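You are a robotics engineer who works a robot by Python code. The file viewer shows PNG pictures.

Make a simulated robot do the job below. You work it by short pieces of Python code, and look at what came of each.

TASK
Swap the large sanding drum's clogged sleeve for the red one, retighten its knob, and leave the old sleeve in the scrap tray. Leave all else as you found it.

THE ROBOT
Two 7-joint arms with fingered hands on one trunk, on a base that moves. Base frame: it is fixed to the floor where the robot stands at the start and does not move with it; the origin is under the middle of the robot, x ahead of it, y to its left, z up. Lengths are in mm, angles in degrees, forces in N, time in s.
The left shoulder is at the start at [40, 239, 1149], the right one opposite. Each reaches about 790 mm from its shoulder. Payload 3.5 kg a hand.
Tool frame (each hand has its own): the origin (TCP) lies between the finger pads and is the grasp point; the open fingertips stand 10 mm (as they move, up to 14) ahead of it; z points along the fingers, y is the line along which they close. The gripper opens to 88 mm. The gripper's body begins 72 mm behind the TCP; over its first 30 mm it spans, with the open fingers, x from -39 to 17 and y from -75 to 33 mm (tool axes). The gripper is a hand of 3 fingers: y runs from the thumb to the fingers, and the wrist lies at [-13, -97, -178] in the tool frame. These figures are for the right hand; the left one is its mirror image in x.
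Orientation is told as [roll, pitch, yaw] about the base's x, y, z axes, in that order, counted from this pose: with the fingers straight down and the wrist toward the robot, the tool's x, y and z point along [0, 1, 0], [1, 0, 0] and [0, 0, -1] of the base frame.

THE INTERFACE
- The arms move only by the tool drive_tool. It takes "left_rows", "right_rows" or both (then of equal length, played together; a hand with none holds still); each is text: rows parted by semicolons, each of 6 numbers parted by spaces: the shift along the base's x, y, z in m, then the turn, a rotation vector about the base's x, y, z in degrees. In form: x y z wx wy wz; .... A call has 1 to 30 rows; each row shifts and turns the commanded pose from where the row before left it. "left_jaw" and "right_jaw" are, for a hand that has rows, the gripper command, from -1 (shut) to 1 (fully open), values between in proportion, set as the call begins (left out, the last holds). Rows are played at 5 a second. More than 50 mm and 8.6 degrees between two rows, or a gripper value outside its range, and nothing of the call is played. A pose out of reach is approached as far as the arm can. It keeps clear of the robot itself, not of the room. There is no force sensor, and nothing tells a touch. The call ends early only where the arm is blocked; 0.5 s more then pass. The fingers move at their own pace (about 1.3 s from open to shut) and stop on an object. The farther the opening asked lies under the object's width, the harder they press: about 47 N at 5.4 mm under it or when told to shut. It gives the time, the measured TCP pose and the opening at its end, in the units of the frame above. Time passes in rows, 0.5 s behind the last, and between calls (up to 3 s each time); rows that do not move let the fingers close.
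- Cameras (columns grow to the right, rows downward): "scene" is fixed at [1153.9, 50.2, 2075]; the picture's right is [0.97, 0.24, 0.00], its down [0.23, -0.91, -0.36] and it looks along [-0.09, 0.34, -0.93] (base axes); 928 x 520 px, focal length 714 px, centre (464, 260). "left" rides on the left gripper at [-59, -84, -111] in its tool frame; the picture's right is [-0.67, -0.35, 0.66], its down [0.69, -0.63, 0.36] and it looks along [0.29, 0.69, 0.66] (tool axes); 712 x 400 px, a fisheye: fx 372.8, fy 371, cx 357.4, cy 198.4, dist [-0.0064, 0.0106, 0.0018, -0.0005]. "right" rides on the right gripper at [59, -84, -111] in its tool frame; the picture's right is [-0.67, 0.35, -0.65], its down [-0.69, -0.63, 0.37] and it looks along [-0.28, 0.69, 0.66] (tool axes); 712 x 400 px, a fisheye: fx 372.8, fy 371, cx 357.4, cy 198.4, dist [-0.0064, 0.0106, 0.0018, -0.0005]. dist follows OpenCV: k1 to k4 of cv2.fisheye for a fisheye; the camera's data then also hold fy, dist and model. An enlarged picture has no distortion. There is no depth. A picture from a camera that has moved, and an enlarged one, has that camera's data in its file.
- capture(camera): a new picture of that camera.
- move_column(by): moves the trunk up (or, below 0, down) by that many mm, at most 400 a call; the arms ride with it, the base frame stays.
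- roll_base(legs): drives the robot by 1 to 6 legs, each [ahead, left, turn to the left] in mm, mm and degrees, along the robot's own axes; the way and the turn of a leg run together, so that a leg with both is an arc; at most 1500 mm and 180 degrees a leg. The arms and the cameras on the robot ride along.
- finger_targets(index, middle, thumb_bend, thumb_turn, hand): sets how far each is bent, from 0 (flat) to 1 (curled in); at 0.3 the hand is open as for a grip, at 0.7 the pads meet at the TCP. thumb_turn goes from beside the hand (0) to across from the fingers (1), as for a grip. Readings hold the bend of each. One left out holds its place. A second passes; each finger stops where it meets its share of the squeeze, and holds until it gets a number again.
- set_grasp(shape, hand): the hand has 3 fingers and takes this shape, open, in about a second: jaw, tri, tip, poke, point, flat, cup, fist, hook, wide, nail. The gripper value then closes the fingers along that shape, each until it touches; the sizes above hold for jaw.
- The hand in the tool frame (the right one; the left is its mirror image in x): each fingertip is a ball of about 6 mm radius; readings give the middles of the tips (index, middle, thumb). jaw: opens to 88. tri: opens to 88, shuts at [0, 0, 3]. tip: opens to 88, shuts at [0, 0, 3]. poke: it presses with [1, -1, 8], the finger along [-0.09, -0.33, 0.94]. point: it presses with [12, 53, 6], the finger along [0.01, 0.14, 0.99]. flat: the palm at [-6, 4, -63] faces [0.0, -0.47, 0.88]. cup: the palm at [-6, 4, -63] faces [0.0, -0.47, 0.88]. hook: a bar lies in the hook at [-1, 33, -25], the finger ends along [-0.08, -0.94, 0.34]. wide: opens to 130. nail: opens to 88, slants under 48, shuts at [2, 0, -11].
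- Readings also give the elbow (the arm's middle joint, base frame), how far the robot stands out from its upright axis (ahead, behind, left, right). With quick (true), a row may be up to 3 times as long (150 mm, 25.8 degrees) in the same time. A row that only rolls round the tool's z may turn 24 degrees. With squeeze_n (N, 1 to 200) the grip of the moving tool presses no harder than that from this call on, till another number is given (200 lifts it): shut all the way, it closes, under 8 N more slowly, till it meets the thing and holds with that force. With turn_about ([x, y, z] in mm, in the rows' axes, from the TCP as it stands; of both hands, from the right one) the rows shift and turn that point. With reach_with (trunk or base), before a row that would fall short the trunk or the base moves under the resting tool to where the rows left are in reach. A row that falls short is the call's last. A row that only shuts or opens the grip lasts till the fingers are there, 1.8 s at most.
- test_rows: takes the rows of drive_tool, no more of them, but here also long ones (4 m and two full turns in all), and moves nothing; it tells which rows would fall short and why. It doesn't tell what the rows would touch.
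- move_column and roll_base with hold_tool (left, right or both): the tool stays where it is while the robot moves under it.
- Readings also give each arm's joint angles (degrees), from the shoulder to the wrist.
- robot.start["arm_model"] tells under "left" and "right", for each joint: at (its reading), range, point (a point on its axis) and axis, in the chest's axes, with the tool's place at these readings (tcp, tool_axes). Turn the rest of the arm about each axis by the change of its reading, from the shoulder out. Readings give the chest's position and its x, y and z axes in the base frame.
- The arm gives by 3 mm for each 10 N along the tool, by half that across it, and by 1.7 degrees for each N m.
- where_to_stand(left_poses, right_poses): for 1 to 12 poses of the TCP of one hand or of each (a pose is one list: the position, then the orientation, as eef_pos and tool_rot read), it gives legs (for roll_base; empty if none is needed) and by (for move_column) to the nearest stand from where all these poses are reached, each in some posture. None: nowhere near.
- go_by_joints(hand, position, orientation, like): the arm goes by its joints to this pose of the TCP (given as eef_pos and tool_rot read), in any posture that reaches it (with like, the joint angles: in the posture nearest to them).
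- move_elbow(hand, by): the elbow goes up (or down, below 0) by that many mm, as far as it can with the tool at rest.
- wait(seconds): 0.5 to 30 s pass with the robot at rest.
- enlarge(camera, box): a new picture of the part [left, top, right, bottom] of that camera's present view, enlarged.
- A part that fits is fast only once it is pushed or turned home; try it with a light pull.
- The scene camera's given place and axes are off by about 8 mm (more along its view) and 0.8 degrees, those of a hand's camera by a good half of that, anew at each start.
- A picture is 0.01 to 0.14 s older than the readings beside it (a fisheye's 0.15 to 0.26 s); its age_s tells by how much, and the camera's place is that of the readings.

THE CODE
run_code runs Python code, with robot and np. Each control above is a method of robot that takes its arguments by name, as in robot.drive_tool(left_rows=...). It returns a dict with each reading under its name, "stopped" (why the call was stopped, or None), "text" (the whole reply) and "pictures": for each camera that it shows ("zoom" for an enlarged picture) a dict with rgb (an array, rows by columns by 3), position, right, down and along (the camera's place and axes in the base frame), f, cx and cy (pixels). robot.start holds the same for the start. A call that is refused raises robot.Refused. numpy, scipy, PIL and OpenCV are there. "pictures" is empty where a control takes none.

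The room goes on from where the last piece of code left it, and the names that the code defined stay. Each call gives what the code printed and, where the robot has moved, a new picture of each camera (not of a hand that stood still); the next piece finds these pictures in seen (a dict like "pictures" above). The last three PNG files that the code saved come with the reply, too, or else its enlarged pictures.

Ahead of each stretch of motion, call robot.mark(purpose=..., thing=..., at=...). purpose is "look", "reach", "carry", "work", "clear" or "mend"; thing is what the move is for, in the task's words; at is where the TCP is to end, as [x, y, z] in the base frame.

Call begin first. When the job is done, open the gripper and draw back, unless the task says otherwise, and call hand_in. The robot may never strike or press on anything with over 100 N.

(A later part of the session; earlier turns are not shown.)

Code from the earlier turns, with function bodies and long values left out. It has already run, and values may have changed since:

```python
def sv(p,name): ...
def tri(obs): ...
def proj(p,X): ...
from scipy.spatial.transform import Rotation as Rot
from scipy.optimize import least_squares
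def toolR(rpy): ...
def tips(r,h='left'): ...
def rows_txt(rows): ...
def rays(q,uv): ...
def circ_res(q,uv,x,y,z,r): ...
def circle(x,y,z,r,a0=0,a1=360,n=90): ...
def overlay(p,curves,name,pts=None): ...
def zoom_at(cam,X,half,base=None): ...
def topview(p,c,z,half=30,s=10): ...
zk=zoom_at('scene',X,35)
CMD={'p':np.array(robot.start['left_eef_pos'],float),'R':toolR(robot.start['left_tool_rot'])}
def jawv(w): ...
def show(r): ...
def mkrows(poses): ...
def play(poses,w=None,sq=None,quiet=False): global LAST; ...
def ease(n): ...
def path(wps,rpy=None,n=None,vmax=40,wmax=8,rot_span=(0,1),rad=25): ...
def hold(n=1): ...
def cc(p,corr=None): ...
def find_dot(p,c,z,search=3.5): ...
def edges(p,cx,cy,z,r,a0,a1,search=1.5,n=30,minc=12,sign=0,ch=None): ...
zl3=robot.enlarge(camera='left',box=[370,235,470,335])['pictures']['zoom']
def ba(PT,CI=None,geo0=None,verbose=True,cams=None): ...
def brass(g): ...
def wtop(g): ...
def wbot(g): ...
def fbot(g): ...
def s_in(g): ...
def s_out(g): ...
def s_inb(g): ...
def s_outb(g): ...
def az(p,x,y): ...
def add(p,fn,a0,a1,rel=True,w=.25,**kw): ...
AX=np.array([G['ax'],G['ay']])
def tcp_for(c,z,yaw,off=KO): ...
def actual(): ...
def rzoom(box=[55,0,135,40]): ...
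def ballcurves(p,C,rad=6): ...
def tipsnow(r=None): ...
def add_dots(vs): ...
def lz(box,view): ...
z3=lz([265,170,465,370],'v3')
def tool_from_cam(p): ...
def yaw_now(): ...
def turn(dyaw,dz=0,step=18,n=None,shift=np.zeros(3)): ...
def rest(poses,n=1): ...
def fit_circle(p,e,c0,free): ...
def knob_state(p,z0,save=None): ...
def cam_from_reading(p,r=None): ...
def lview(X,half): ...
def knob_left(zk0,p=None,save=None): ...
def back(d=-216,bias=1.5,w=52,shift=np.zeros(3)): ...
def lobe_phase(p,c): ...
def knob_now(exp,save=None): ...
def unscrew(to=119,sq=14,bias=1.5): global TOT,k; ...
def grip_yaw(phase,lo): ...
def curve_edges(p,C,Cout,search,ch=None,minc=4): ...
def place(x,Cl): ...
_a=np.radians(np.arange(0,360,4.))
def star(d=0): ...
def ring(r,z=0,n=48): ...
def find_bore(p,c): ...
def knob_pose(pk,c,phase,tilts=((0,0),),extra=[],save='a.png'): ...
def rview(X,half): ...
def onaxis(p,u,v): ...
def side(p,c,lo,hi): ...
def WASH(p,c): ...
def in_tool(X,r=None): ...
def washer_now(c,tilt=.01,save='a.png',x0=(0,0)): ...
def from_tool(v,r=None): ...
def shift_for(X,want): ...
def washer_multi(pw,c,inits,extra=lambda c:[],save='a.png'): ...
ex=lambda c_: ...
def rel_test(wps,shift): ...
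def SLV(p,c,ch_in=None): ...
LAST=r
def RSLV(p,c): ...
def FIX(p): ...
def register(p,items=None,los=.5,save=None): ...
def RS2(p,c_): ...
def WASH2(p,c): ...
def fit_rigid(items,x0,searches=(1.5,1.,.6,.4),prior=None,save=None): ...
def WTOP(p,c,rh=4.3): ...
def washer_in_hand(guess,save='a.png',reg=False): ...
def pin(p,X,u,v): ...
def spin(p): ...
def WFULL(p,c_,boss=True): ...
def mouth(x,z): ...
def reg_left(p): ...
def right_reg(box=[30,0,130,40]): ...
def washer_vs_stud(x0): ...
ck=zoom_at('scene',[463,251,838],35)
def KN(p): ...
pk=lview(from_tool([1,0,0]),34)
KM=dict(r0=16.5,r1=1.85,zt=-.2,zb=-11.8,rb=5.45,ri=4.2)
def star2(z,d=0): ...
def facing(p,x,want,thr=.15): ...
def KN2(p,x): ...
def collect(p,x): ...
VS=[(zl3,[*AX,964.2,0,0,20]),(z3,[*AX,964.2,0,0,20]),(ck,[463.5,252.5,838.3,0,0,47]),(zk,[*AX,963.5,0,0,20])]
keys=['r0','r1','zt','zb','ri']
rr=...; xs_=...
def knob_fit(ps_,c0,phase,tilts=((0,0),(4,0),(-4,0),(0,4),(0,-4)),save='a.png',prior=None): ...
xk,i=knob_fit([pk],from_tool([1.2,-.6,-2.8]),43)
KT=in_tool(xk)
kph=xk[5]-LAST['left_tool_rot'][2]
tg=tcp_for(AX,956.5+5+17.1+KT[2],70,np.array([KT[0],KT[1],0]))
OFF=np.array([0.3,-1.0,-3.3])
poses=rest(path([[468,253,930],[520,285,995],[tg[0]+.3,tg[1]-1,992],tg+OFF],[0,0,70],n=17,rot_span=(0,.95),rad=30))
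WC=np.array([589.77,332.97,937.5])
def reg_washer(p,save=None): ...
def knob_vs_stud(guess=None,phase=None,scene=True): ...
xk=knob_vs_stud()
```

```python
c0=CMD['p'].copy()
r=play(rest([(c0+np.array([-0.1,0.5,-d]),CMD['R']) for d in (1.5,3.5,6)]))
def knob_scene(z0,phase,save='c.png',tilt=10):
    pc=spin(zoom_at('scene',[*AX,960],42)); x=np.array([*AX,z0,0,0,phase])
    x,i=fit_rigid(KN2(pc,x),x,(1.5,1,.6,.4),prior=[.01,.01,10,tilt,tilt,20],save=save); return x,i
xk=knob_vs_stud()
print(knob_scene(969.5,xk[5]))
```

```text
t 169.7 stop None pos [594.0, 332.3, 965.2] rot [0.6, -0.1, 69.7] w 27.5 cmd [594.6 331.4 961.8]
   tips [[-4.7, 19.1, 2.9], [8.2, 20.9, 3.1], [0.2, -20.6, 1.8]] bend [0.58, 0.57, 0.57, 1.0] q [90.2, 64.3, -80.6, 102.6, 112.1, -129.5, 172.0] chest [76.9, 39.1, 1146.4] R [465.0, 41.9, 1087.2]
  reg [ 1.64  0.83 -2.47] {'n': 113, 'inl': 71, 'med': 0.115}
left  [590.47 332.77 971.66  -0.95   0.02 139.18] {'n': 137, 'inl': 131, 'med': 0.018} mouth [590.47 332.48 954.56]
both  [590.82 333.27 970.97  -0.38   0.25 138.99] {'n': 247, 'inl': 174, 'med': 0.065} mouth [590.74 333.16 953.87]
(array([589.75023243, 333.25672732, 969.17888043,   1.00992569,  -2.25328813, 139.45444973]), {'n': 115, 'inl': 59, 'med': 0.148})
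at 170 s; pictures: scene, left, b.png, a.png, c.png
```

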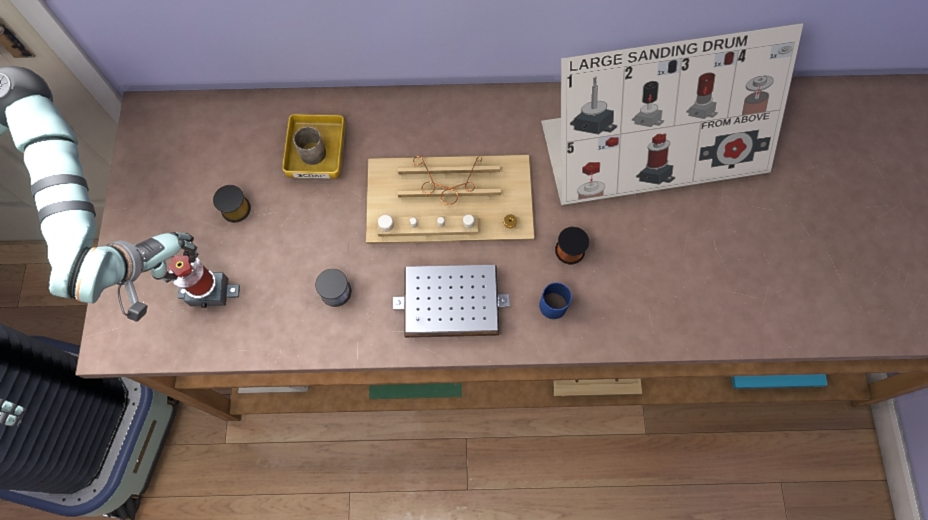

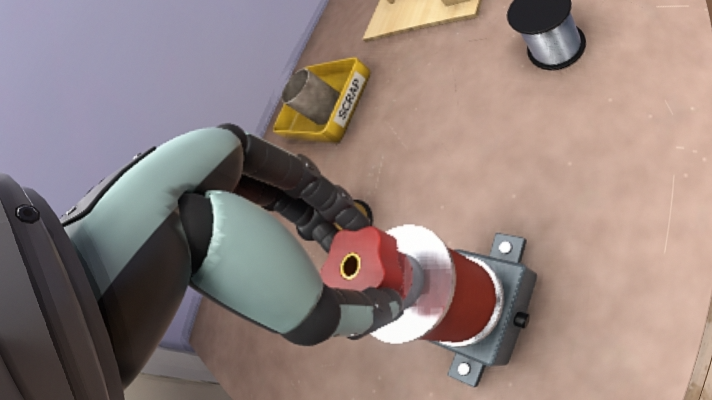

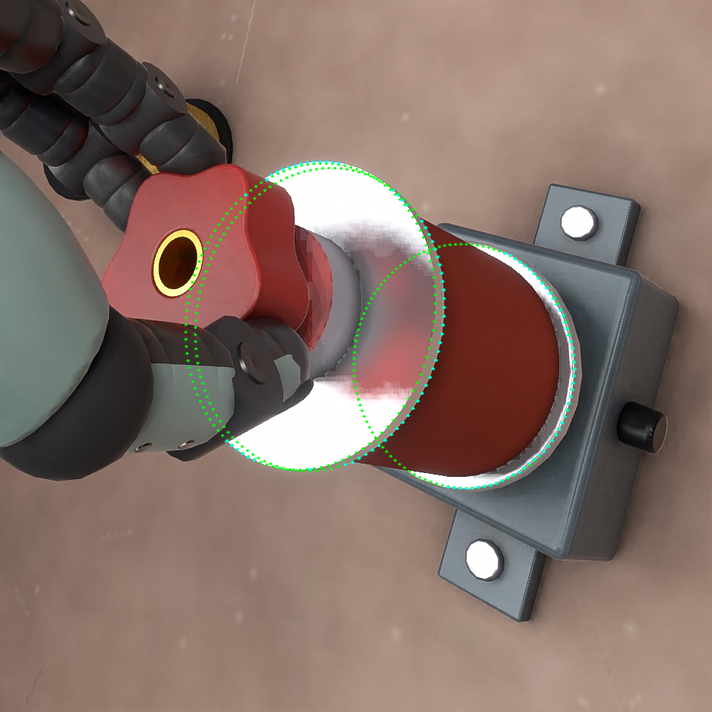

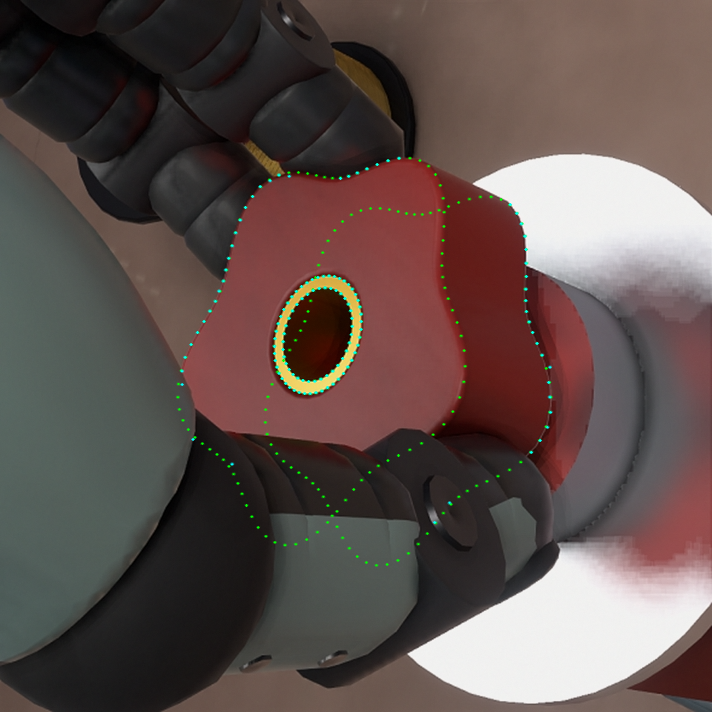

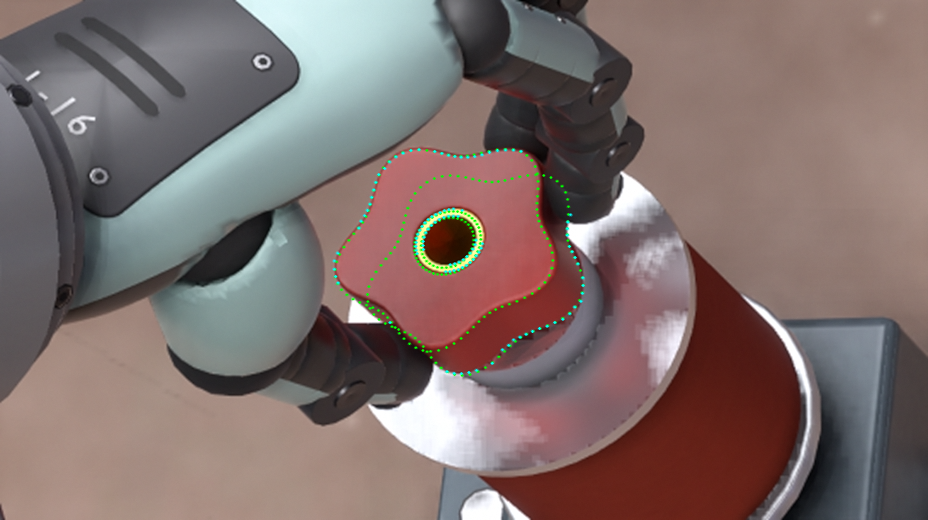

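```python
KO=np.array([1.8,1.0,0])
robot.mark(purpose='work',thing="screw the knob on",at=[589.7,333.3,965])
poses=turn(-182,-0.7,step=17,shift=[-2.2,-0.7,0])
poses=[(p+np.array([0,0,-min(2.2,0.8*(j+1))]),R) for j,(p,R) in enumerate(poses)]
r=play(rest(poses))
def knob_check(z0,save='c.png'):
    cs=zoom_at('scene',[*AX,950],40); st=knob_state(cs,z0-0.9); sv(cs,save); return st
print(knob_check(969)); k=knob_now(969.,'a.png'); print(k)
xk,i=knob_fit([lview([*AX,965],32)],from_tool(KT),LAST['left_tool_rot'][2]+kph,save='b.png'); print(xk.round(1),i,in_tool(xk).round(1))
```

```text
t 172.9 stop None pos [588.1, 335.8, 963.7] rot [0.4, -0.4, -112.0] w 27.4 cmd [589.8 333.9 958.9]
   tips [[-6.1, 19.7, 2.5], [8.2, 20.9, 3.1], [-1.3, -19.5, 2.3]] bend [0.58, 0.57, 0.57, 1.0] q [70.9, 62.2, -50.7, 67.4, 158.5, -118.0, -50.8] chest [75.9, 41.0, 1146.3] R [465.2, 43.2, 1087.3]
(np.float64(967.67), 29, np.float64(0.07), np.float64(5.46), 0.02)
{'knob': np.float64(968.04), 'washer': array([589.5, 334. , 937.7]), 'med': 0.03, 'phase': 32}
[589.5 334.4 968.2  -0.    0.1 -41.6] {'n': 136, 'inl': 130, 'med': 0.017} [ 1.9  0.8 -4.5]
at 173 s; pictures: scene, left, c.png, a.png, b.png
```

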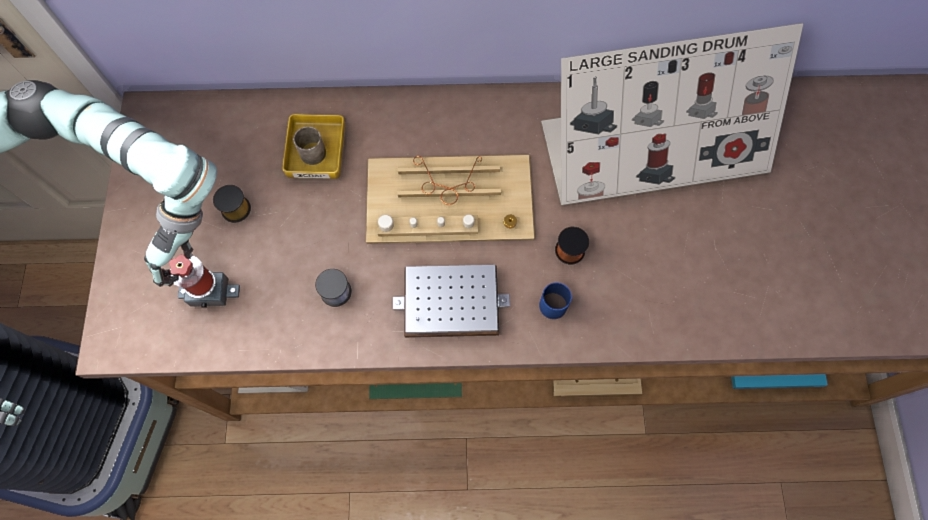

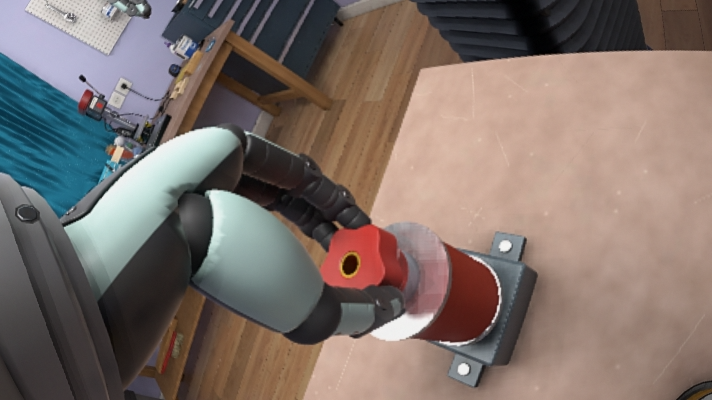

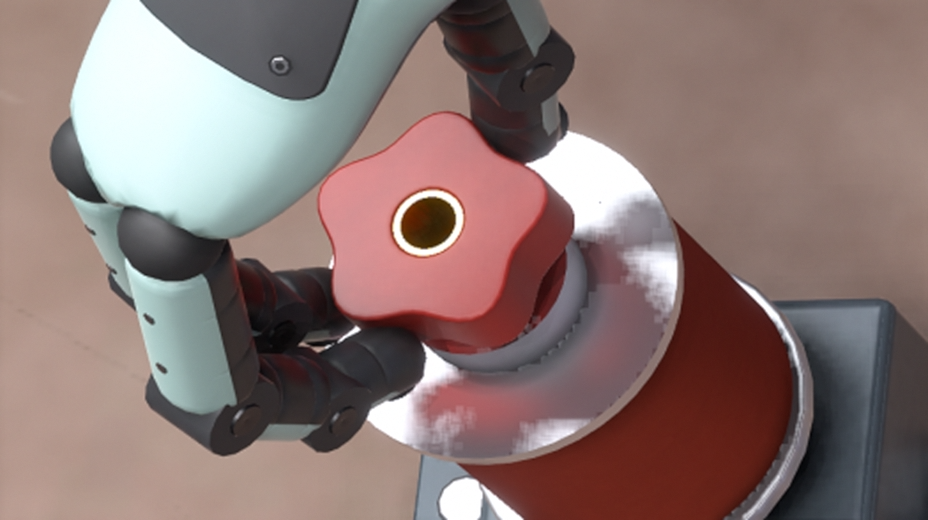

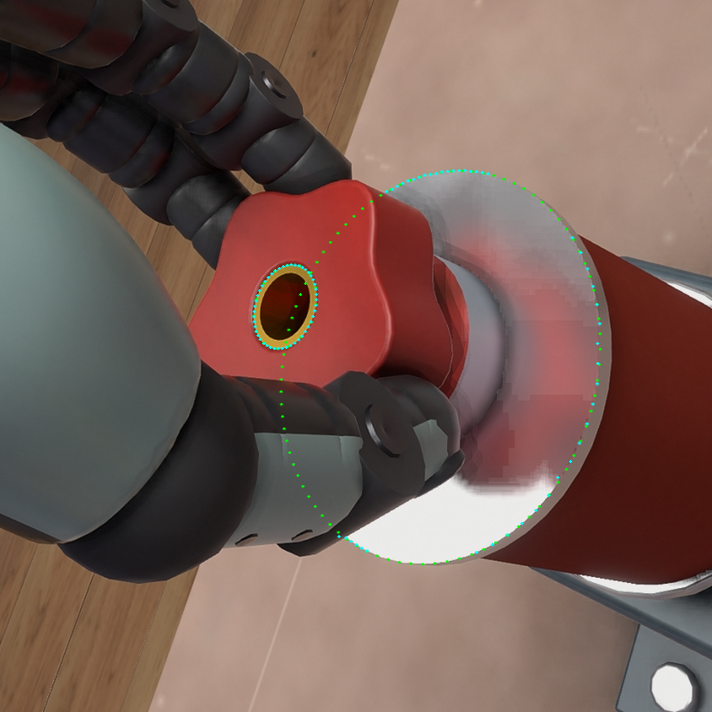

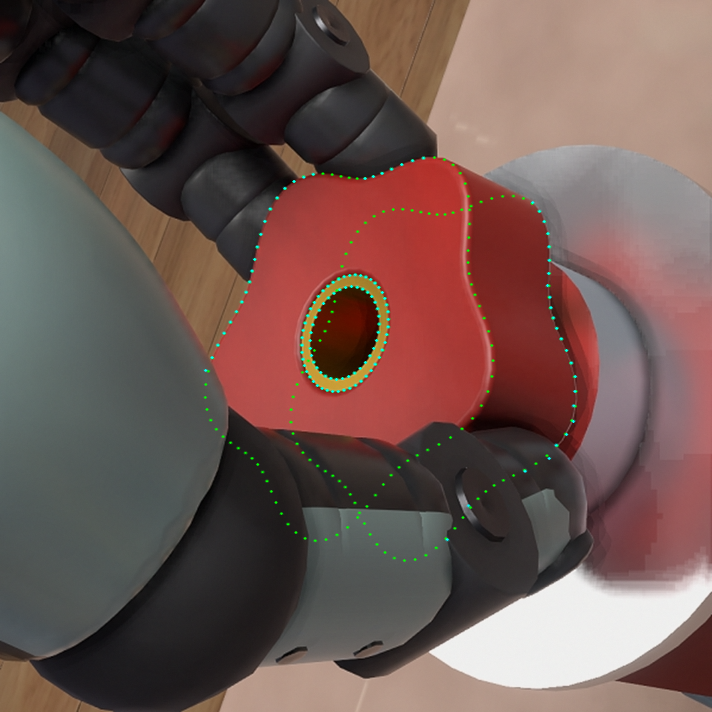

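```python
for tot in (216,230):
    print(robot.test_rows(left_rows=rows_txt(mkrows(turn(tot,0,step=22))))['text'].split('\n')[0])
p1=turn(216,0,step=22); rows=mkrows(p1)
print(robot.test_rows(left_rows=rows_txt(rows+[[0,0,0,0,0,-18]]*12))['text'].split('\n')[0])
print(LAST['left_elbow'])
```

```text
every row is in reach
every row is in reach
every row is in reach
[355.6, 479.4, 1125.2]
at 173 s; pictures: scene
```

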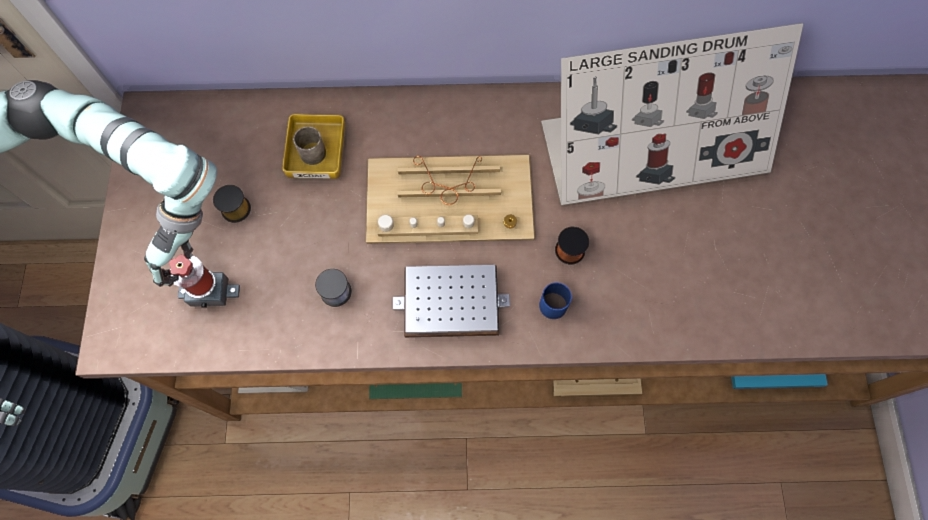

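```python
KO=np.array([1.3,0.2,0])
def swing_back(d,dz=0.,shift=np.zeros(3),w=52):
    robot.mark(purpose='reach',thing="the knob, for the next turn",at=[589.7,333.3,round(float(CMD['p'][2])+3.5,1)])
    play(hold(1),w=w,quiet=True)
    r=play(rest(turn(d,dz,step=23,shift=shift)))
    return r
def knob_tool(z0,phase,save='a.png'):
    xk,i=knob_fit([lview([*AX,z0-4],34)],[*AX,z0],phase,tilts=((0,0),),save=save,prior=[3,3,3,.01,.01,20]); print('  knob',xk.round(1),i,'in tool',in_tool(xk).round(1)); return xk
swing_back(215,1.2)
xk=knob_tool(968.2,-41.6)
```

```text
t 178.3 stop None pos [591.1, 333.3, 962.2] rot [0.1, 0.1, 103.0] w 52.7 cmd [592.2 333.3 960.1]
   tips [[-4.7, 31.7, 4.5], [8.6, 31.4, 3.8], [-0.4, -33.0, 3.2]] bend [0.46, 0.46, 0.46, 1.0] q [127.8, 43.1, -142.1, 86.7, 142.2, -92.1, 173.2] chest [76.9, 39.6, 1147.1] R [465.5, 42.9, 1088.1]
  knob [590.7 333.3 967.7   0.1  -0.  -41.8] {'n': 157, 'inl': 143, 'med': 0.022} in tool [ 0.4  0.1 -5.5]
at 178 s; pictures: scene, left, a.png
```

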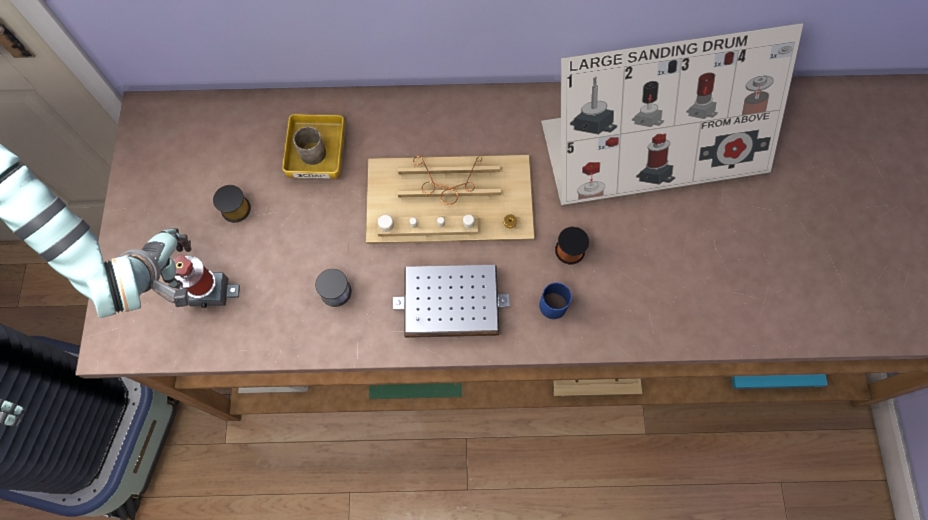

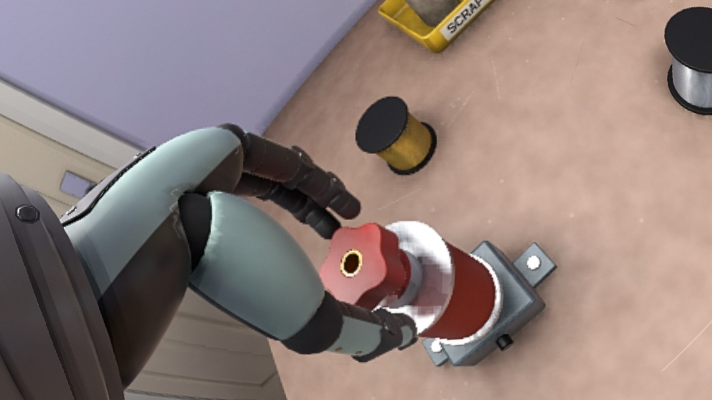

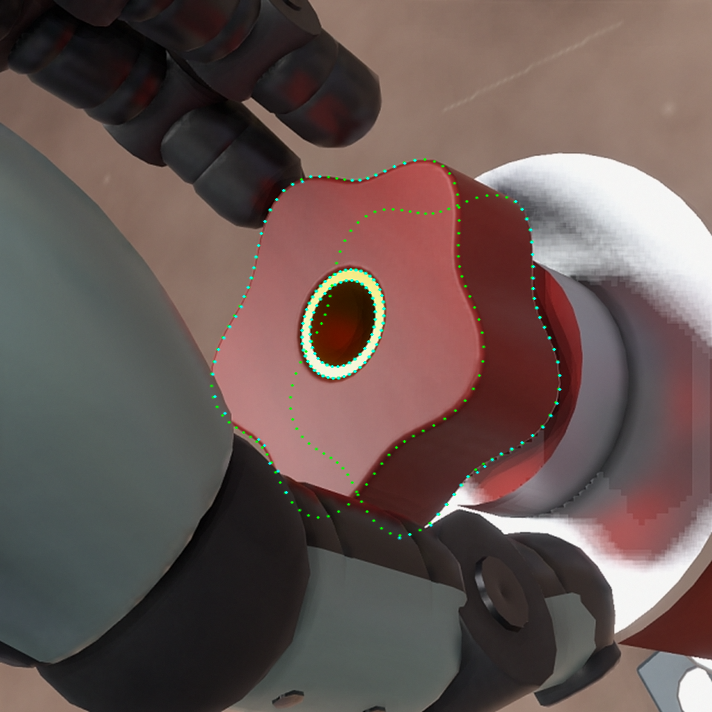

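```python
def screw(d,pre=np.zeros(3),w=25.5,sq=16,step=21):
    robot.mark(purpose='work',thing="screw the knob down",at=[589.7,333.3,round(float(CMD['p'][2])+2.5,1)])
    if np.any(pre): play(path([CMD['p']+pre],n=1),w=38,quiet=True)
    play(hold(1),w=w,sq=sq,quiet=True)
    return play(rest(turn(d,d/360*1.25,step=step)))
screw(-215,pre=np.array([0.5,0,1.8]))
st=knob_check(967.8); print(st); xk=knob_tool(967.5,st[1])
swing_back(216); xk=knob_tool(967.5,st[1])
screw(-216)
st=knob_check(967.1); print(st); xk=knob_tool(966.8,st[1])
```

```text
t 183.5 stop None pos [588.7, 335.4, 964.2] rot [0.1, 0.0, -112.4] w 27.9 cmd [590.3 333.9 961.1]
   tips [[-5.1, 20.2, 3.0], [8.9, 21.2, 4.4], [-0.8, -19.6, 1.7]] bend [0.57, 0.56, 0.57, 1.0] q [79.4, 65.9, -67.7, 67.7, 164.0, -109.6, -59.3] chest [76.6, 41.6, 1145.8] R [463.9, 42.4, 1087.7]
(np.float64(966.94), 28, np.float64(0.06), np.float64(5.46), 0.02)
  knob [589.9 333.4 968.3   0.4   0.   29.1] {'n': 147, 'inl': 139, 'med': 0.021} in tool [ 1.8  1.4 -4.1]
t 188.9 stop None pos [591.8, 333.7, 962.7] rot [0.4, -0.3, 103.9] w 51.3 cmd [592.7 333.3 961.1]
   tips [[-4.4, 32.0, 4.3], [9.0, 31.7, 4.4], [0.0, -32.9, 3.1]] bend [0.46, 0.46, 0.48, 0.99] q [127.5, 41.9, -143.0, 85.4, 143.9, -92.2, 172.8] chest [77.4, 39.3, 1148.6] R [465.0, 42.3, 1086.9]
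  knob [590.9 333.9 968.2   0.2  -0.   28.8] {'n': 153, 'inl': 136, 'med': 0.019} in tool [ 0.9  0.4 -5.5]
t 193.5 stop None pos [589.4, 335.6, 961.9] rot [0.5, 0.1, -112.2] w 29.4 cmd [590.3 333.9 960.4]
   tips [[-6.1, 21.2, 3.6], [9.0, 21.4, 2.5], [-0.7, -20.2, 2.0]] bend [0.57, 0.56, 0.56, 1.0] q [79.1, 65.8, -67.6, 67.6, 163.6, -108.9, -59.9] chest [76.0, 39.9, 1145.9] R [464.7, 43.4, 1087.0]
(np.float64(966.2), 28, np.float64(0.05), np.float64(5.46), 0.02)
  knob [589.8 333.7 966.5  -0.2  -0.1  29.4] {'n': 138, 'inl': 135, 'med': 0.016} in tool [ 1.2  1.6 -4.6]
at 194 s; pictures: scene, left, c.png, a.png
```

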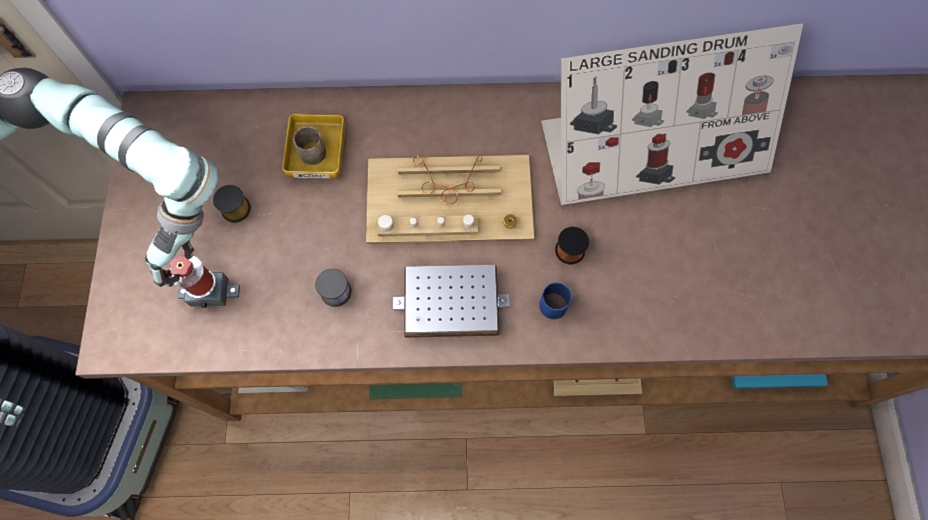

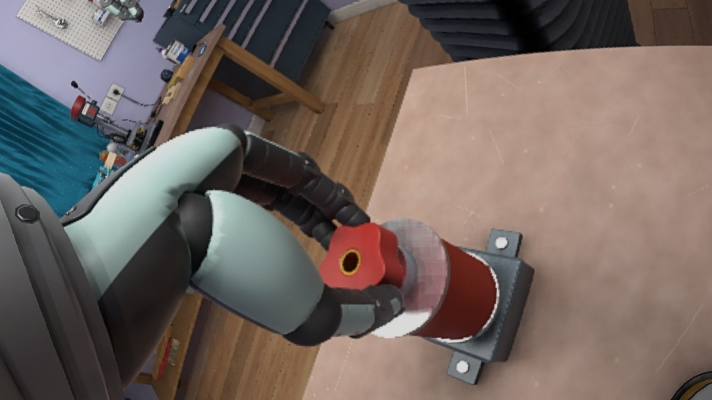

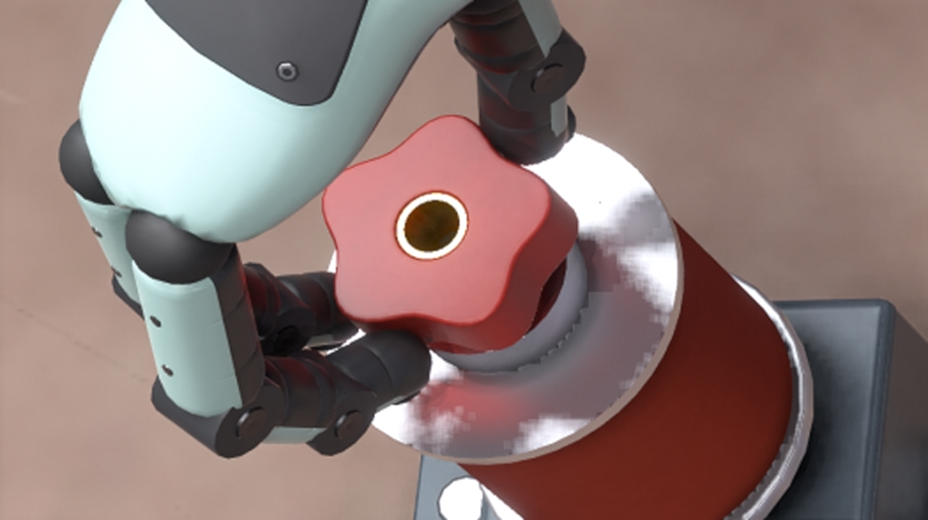

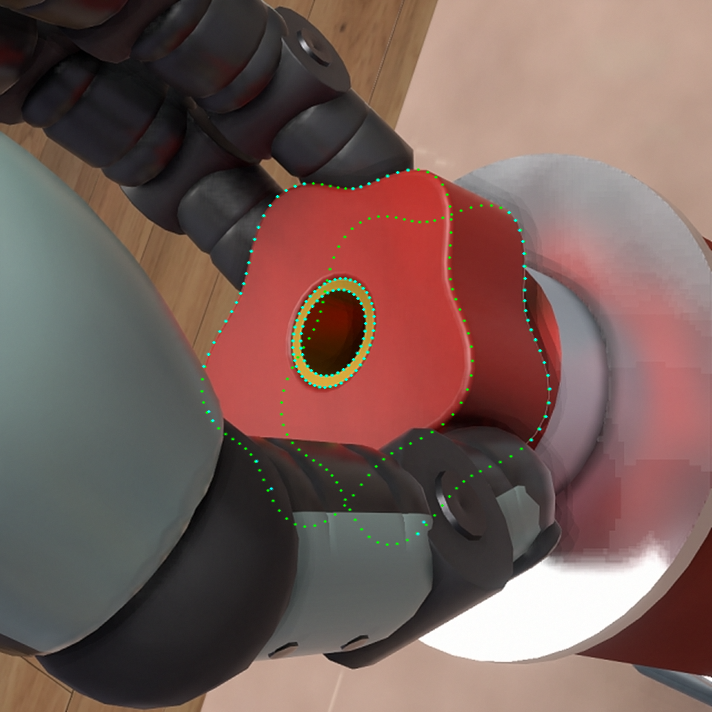

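```python
for j in range(3):
    swing_back(216,0.6 if j==0 else 0)
    if LAST['stopped']: break
    screw(-216)
    prev=st; st=knob_check(st[0]+0.2); print(st); xk=knob_tool(st[0]+.7,st[1])
    if LAST['stopped'] or abs(prev[0]-st[0]-0.74)>0.12: break
```

```text
t 198.8 stop None pos [592.4, 335.2, 963.6] rot [0.2, 0.1, 104.2] w 50.2 cmd [592.7 333.3 961. ]
   tips [[-5.1, 32.3, 2.7], [9.1, 31.5, 2.9], [-0.9, -32.4, 1.9]] bend [0.46, 0.46, 0.48, 0.99] q [128.0, 42.2, -143.0, 85.7, 143.9, -92.2, 173.1] chest [76.9, 41.0, 1147.1] R [465.5, 42.8, 1087.1]
t 203.4 stop None pos [588.0, 335.5, 962.6] rot [0.6, -0.2, -112.1] w 28.9 cmd [590.3 333.9 960.2]
   tips [[-5.7, 20.9, 2.7], [8.6, 21.6, 2.8], [-0.8, -19.8, 1.7]] bend [0.57, 0.56, 0.56, 1.0] q [78.1, 65.6, -66.1, 67.8, 162.8, -109.0, -59.5] chest [76.4, 41.7, 1148.4] R [465.4, 43.1, 1088.0]
(np.float64(965.48), 28, np.float64(0.06), np.float64(5.46), 0.02)
  knob [588.9 333.4 966.1  -0.4  -0.2  30.1] {'n': 145, 'inl': 131, 'med': 0.022} in tool [ 1.6  1.6 -3.5]
t 208.7 stop None pos [593.0, 334.0, 962.1] rot [0.1, 0.1, 104.1] w 51.7 cmd [592.7 333.3 960.2]
   tips [[-5.3, 32.1, 4.2], [9.3, 32.1, 3.4], [-0.5, -32.8, 1.8]] bend [0.46, 0.47, 0.47, 1.0] q [128.1, 42.5, -142.9, 85.9, 143.7, -92.2, 173.2] chest [78.0, 39.5, 1145.7] R [465.8, 41.7, 1087.6]
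t 213.3 stop None pos [589.4, 335.7, 961.2] rot [0.2, -0.1, -111.9] w 28.0 cmd [590.3 333.9 959.5]
   tips [[-5.7, 20.8, 3.0], [8.1, 21.8, 4.0], [-1.4, -20.2, 1.8]] bend [0.57, 0.55, 0.58, 1.0] q [77.9, 65.3, -66.0, 67.3, 162.9, -109.5, -59.0] chest [76.3, 40.9, 1148.1] R [464.7, 43.2, 1087.0]
(np.float64(964.74), 27, np.float64(0.05), np.float64(5.45), 0.02)
  knob [590.2 333.5 964.6   0.1   0.   27.6] {'n': 144, 'inl': 136, 'med': 0.022} in tool [ 1.6  1.7 -3.4]
t 219.1 stop None pos [593.8, 335.1, 961.8] rot [0.3, 0.4, 103.9] w 52.2 cmd [592.7 333.3 959.5]
   tips [[-5.0, 32.0, 4.3], [8.7, 32.4, 4.0], [0.7, -33.0, 3.7]] bend [0.46, 0.46, 0.47, 1.0] q [127.2, 42.8, -142.0, 85.4, 143.3, -92.7, 173.1] chest [78.1, 39.0, 1146.1] R [464.7, 42.9, 1087.1]
t 224.2 stop None pos [588.8, 334.8, 960.6] rot [0.2, -0.1, -112.0] w 28.5 cmd [590.3 333.9 958.7]
   tips [[-4.9, 20.4, 2.5], [9.1, 22.0, 3.9], [0.1, -20.7, 2.1]] bend [0.57, 0.56, 0.56, 1.0] q [79.0, 65.7, -67.8, 67.6, 163.6, -108.8, -59.8] chest [75.7, 40.1, 1146.5] R [465.6, 42.7, 1087.1]
(np.float64(964.0), 33, np.float64(0.06), np.float64(5.46), 0.02)
  knob [590.6 332.9 964.2   0.1   0.3  28.7] {'n': 142, 'inl': 137, 'med': 0.027} in tool [ 2.4  1.1 -3.6]
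at 224 s; pictures: scene, c.png, a.png
```

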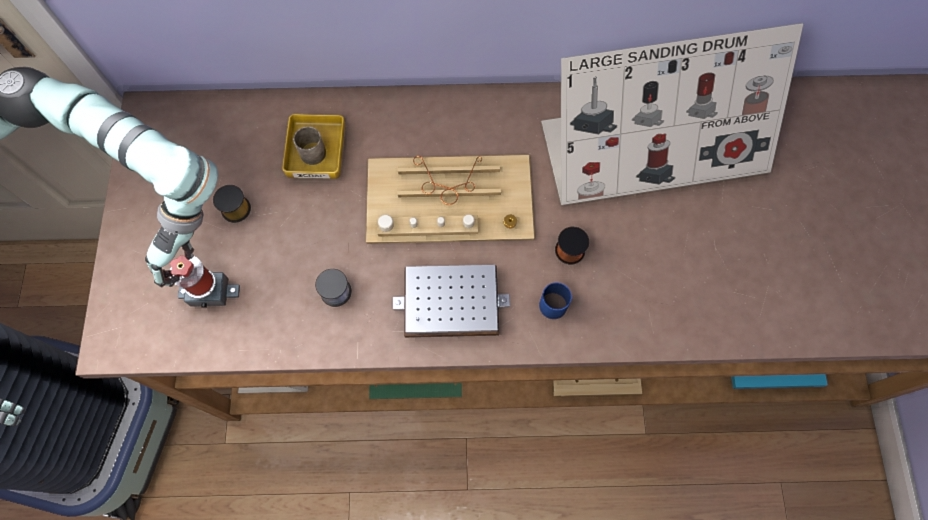

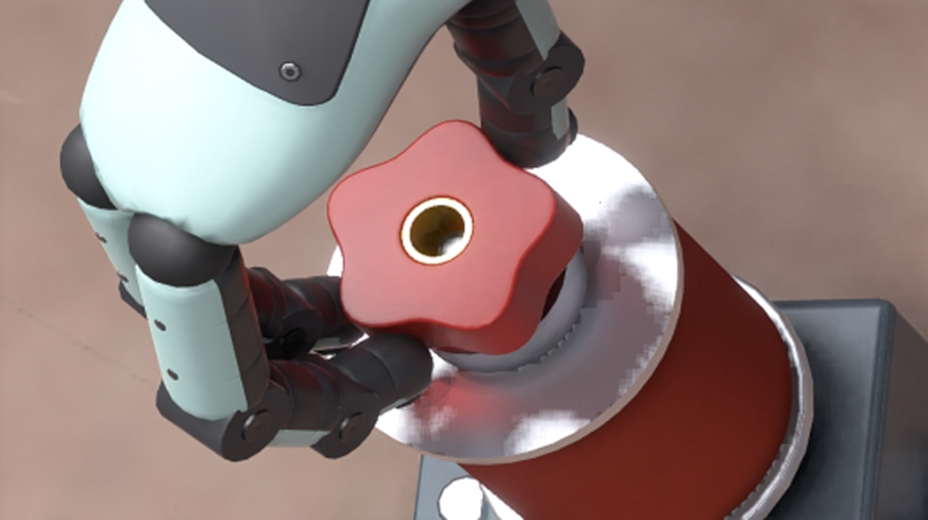

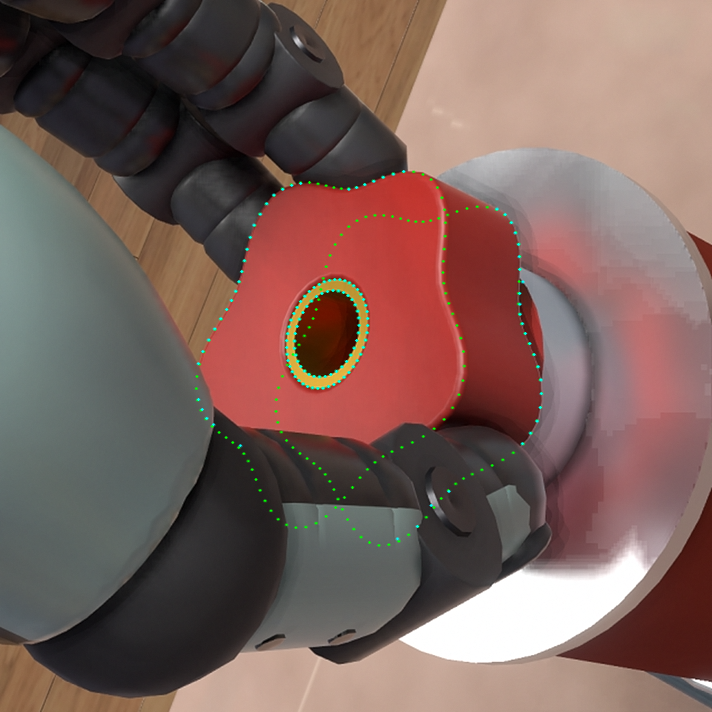

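```python
swing_back(214,0,shift=np.array([0.3,-0.3,0]))
xk=knob_tool(964.7,28.7); ph0=xk[5]; y0=LAST['left_tool_rot'][2]
screw(-160,w=22,sq=45,step=18)
def lag():
    y=LAST['left_tool_rot'][2]; xk=knob_tool(964.2,ph0+(y-y0)+LAG[0])
    LAG[0]=xk[5]-(ph0+(y-y0)); print('  hand turned',round(y-y0,1),'knob turned',round(xk[5]-ph0,1),'lag',round(LAG[0],1),'cmd yaw',round(yaw_now(),1)); return LAG[0]
LAG=[0]; lag(); print(knob_check(964.3))
```

```text
t 229.1 stop None pos [591.9, 334.5, 961.5] rot [0.2, -0.1, 102.1] w 51.8 cmd [593.  333.  958.7]
   tips [[-5.2, 32.1, 4.4], [9.5, 32.1, 3.6], [0.1, -33.1, 1.5]] bend [0.46, 0.46, 0.47, 1.0] q [127.0, 43.4, -141.3, 86.7, 141.0, -92.1, 173.0] chest [77.5, 38.9, 1148.0] R [466.0, 41.4, 1087.2]
  knob [591.2 334.5 965.    0.5  -0.3  28.4] {'n': 163, 'inl': 146, 'med': 0.028} in tool [ 0.7  0.2 -3.5]
t 233.5 stop None pos [588.0, 331.9, 960.7] rot [0.0, 0.1, -58.2] w 24.7 cmd [590.5 332.4 958.2]
   tips [[-6.8, 20.1, 2.9], [8.8, 20.2, 4.0], [-1.4, -20.7, 2.7]] bend [0.58, 0.57, 0.56, 1.0] q [97.1, 83.6, -100.5, 96.0, 143.4, -47.3, -34.1] chest [76.2, 39.6, 1147.9] R [465.7, 41.7, 1087.3]
  knob [ 590.1  332.1  963.9   -0.3   -0.1 -132. ] {'n': 130, 'inl': 128, 'med': 0.021} in tool [ 1.9  0.9 -3.2]
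  hand turned -160.3 knob turned -160.4 lag -0.1 cmd yaw -58.0
(np.float64(963.41), 13, np.float64(0.02), np.float64(5.44), 0.1)
at 234 s; pictures: scene, left, a.png, c.png
```

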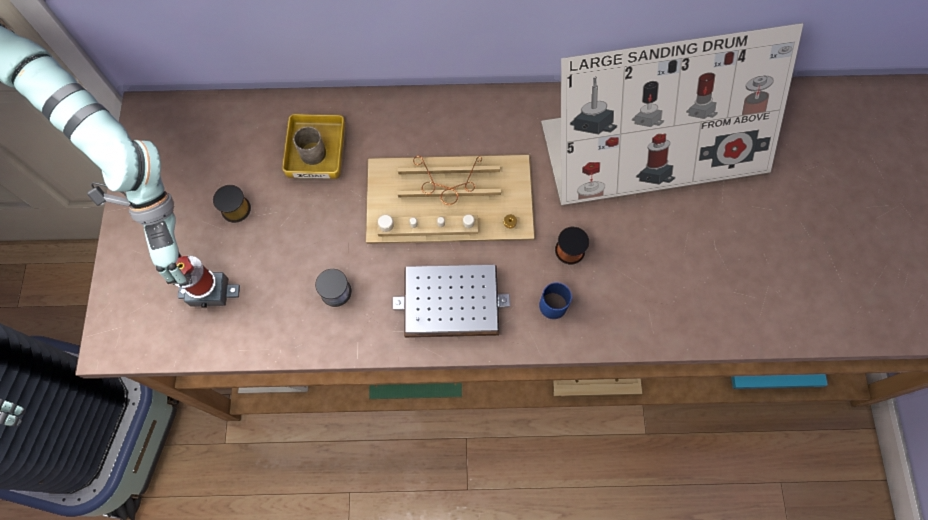

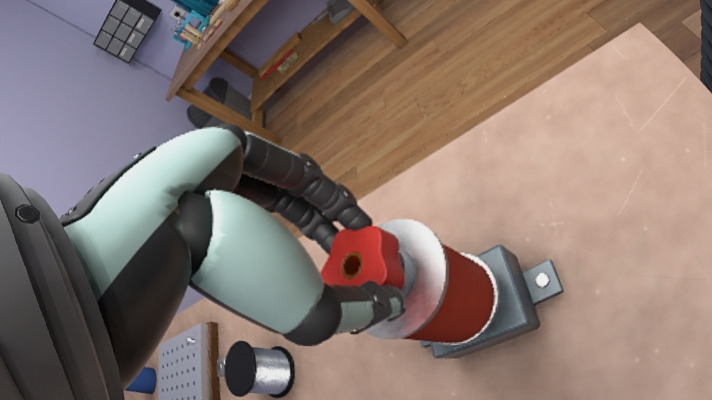

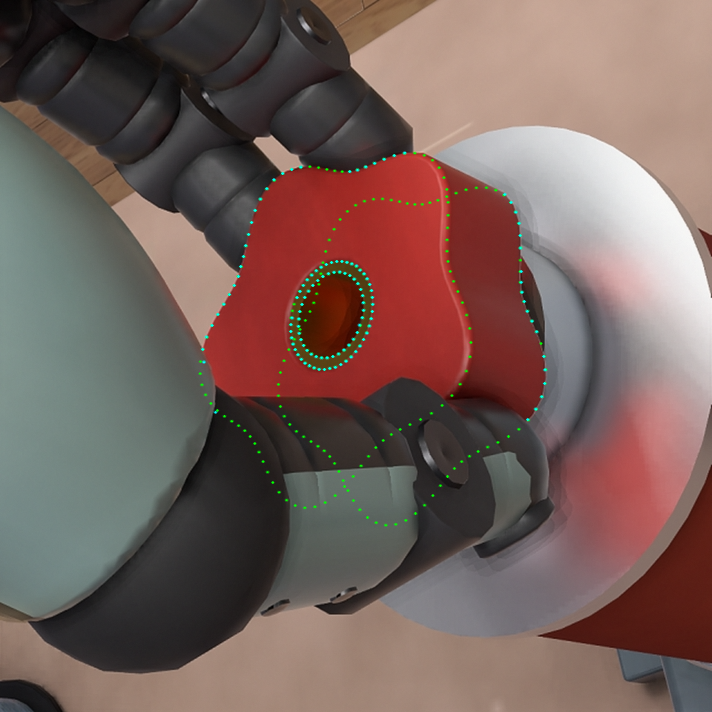

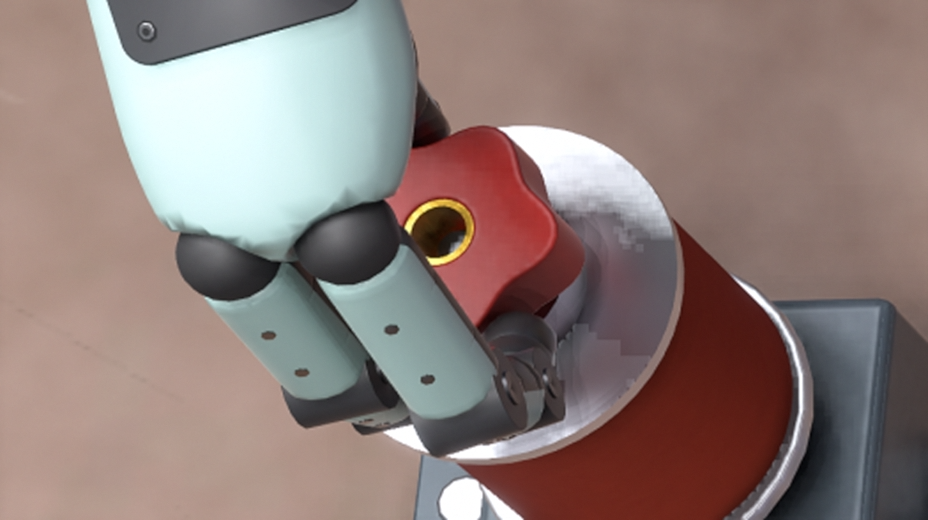

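```python
robot.mark(purpose='work',thing="tighten the knob",at=[589.7,333.3,960.5])
r=play(rest(turn(-40,-0.15,n=5))); print(r['left_elbow'])
lag(); print(knob_check(964.2))
```

```text
t 235.2 stop None pos [589.2, 334.8, 960.5] rot [0.0, -0.2, -97.8] w 25.7 cmd [590.5 333.3 958. ]
   tips [[-6.1, 19.8, 3.0], [10.0, 19.8, 4.1], [-1.8, -20.1, 2.4]] bend [0.58, 0.57, 0.58, 1.0] q [80.3, 71.2, -73.5, 74.5, 160.0, -91.9, -56.7] chest [75.6, 40.3, 1147.5] R [464.3, 43.1, 1086.8]
[336.1, 500.2, 1171.7]
  knob [ 590.2  333.7  963.9   -0.2    0.  -170. ] {'n': 139, 'inl': 135, 'med': 0.02} in tool [ 1.2  1.  -3.3]
  hand turned -199.9 knob turned -198.4 lag 1.5 cmd yaw -98.0
(np.float64(963.33), 48, np.float64(0.06), np.float64(5.46), 0.02)
at 235 s; pictures: scene, left, a.png, c.png
```

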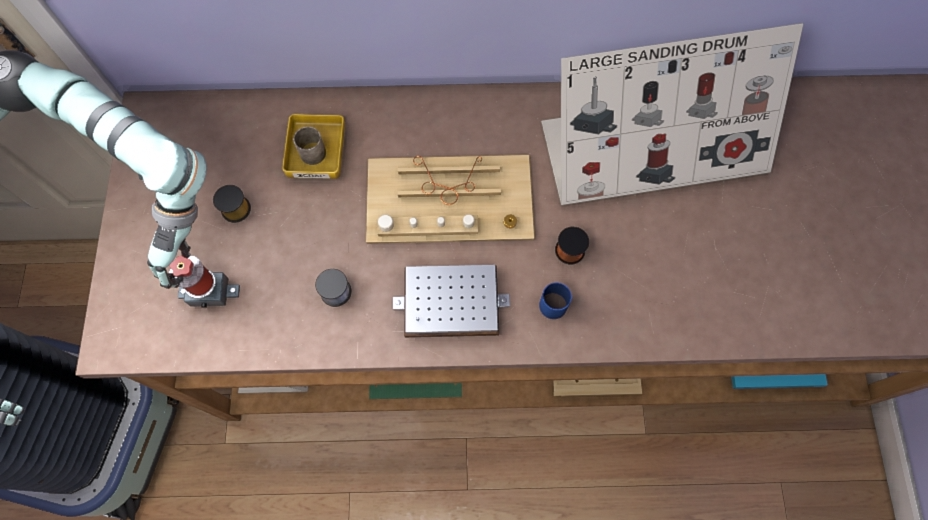

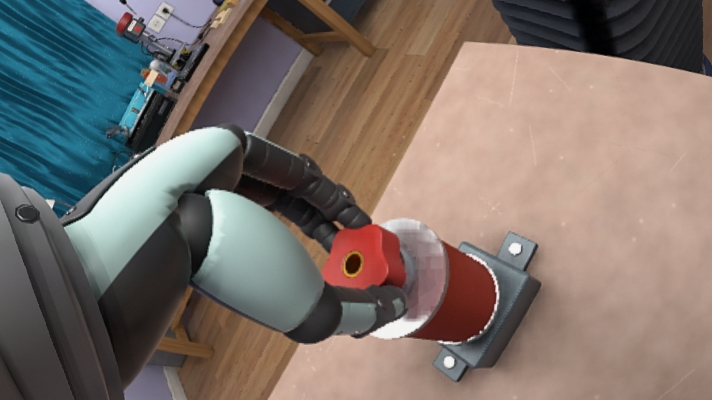

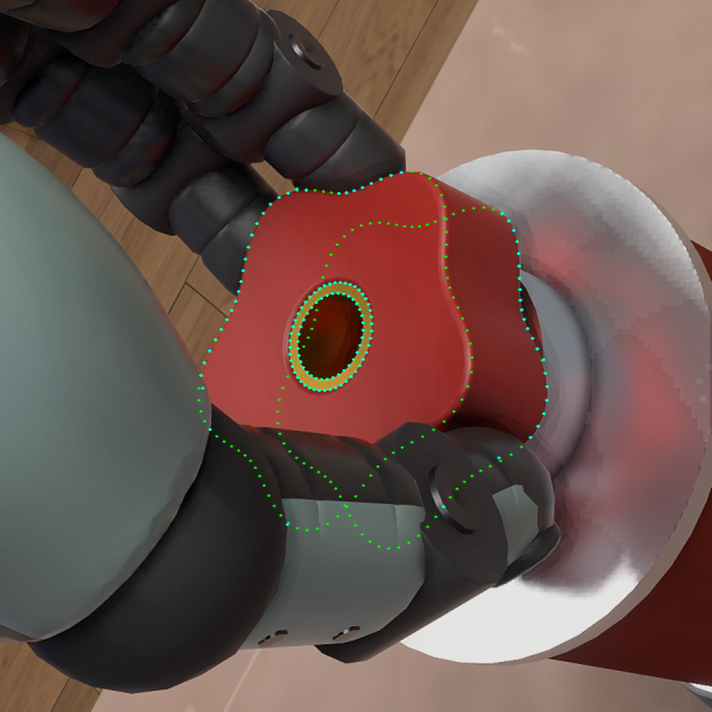

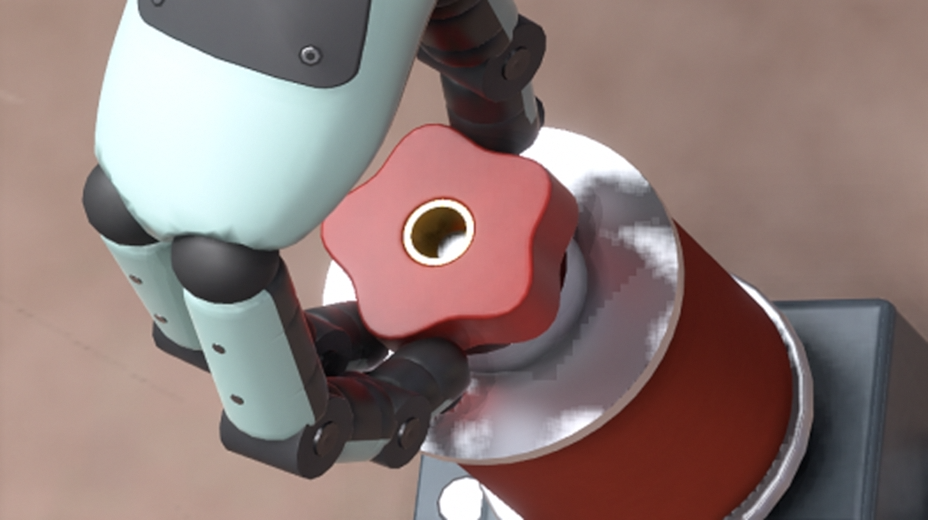

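```python
poses=rest(turn(-22,-0.08,n=4)); tr_=robot.test_rows(left_rows=rows_txt(mkrows(poses)))['text']; print(tr_)
if tr_.startswith('every'):
    r=play(poses); lag(); print(knob_check(964.1))
```

```text
every row is in reach
left fingertips at the last pose, as now bent (base frame): [[576.0, 321.0, 957.0], [589.0, 313.0, 956.0], [599.0, 353.0, 957.0]]
t 236.7 stop None pos [586.8, 337.3, 960.2] rot [0.3, -0.2, -120.0] w 22.0 cmd [590.7 333.7 958. ]
   tips [[-8.6, 16.3, 3.0], [8.9, 21.8, 3.9], [2.2, -18.9, 1.6]] bend [0.6, 0.55, 0.6, 1.0] q [77.2, 62.0, -62.0, 63.7, 164.8, -120.1, -59.3] chest [75.1, 42.3, 1145.8] R [465.1, 43.8, 1088.4]
  knob [ 587.6  334.7  964.1   -0.3    0.  -196.7] {'n': 136, 'inl': 131, 'med': 0.019} in tool [ 2.   1.9 -3.9]
  hand turned -222.1 knob turned -225.1 lag -3.0 cmd yaw -120.0
(np.float64(963.27), 20, np.float64(0.06), np.float64(5.46), 0.01)
at 237 s; pictures: scene, left, a.png, c.png
```

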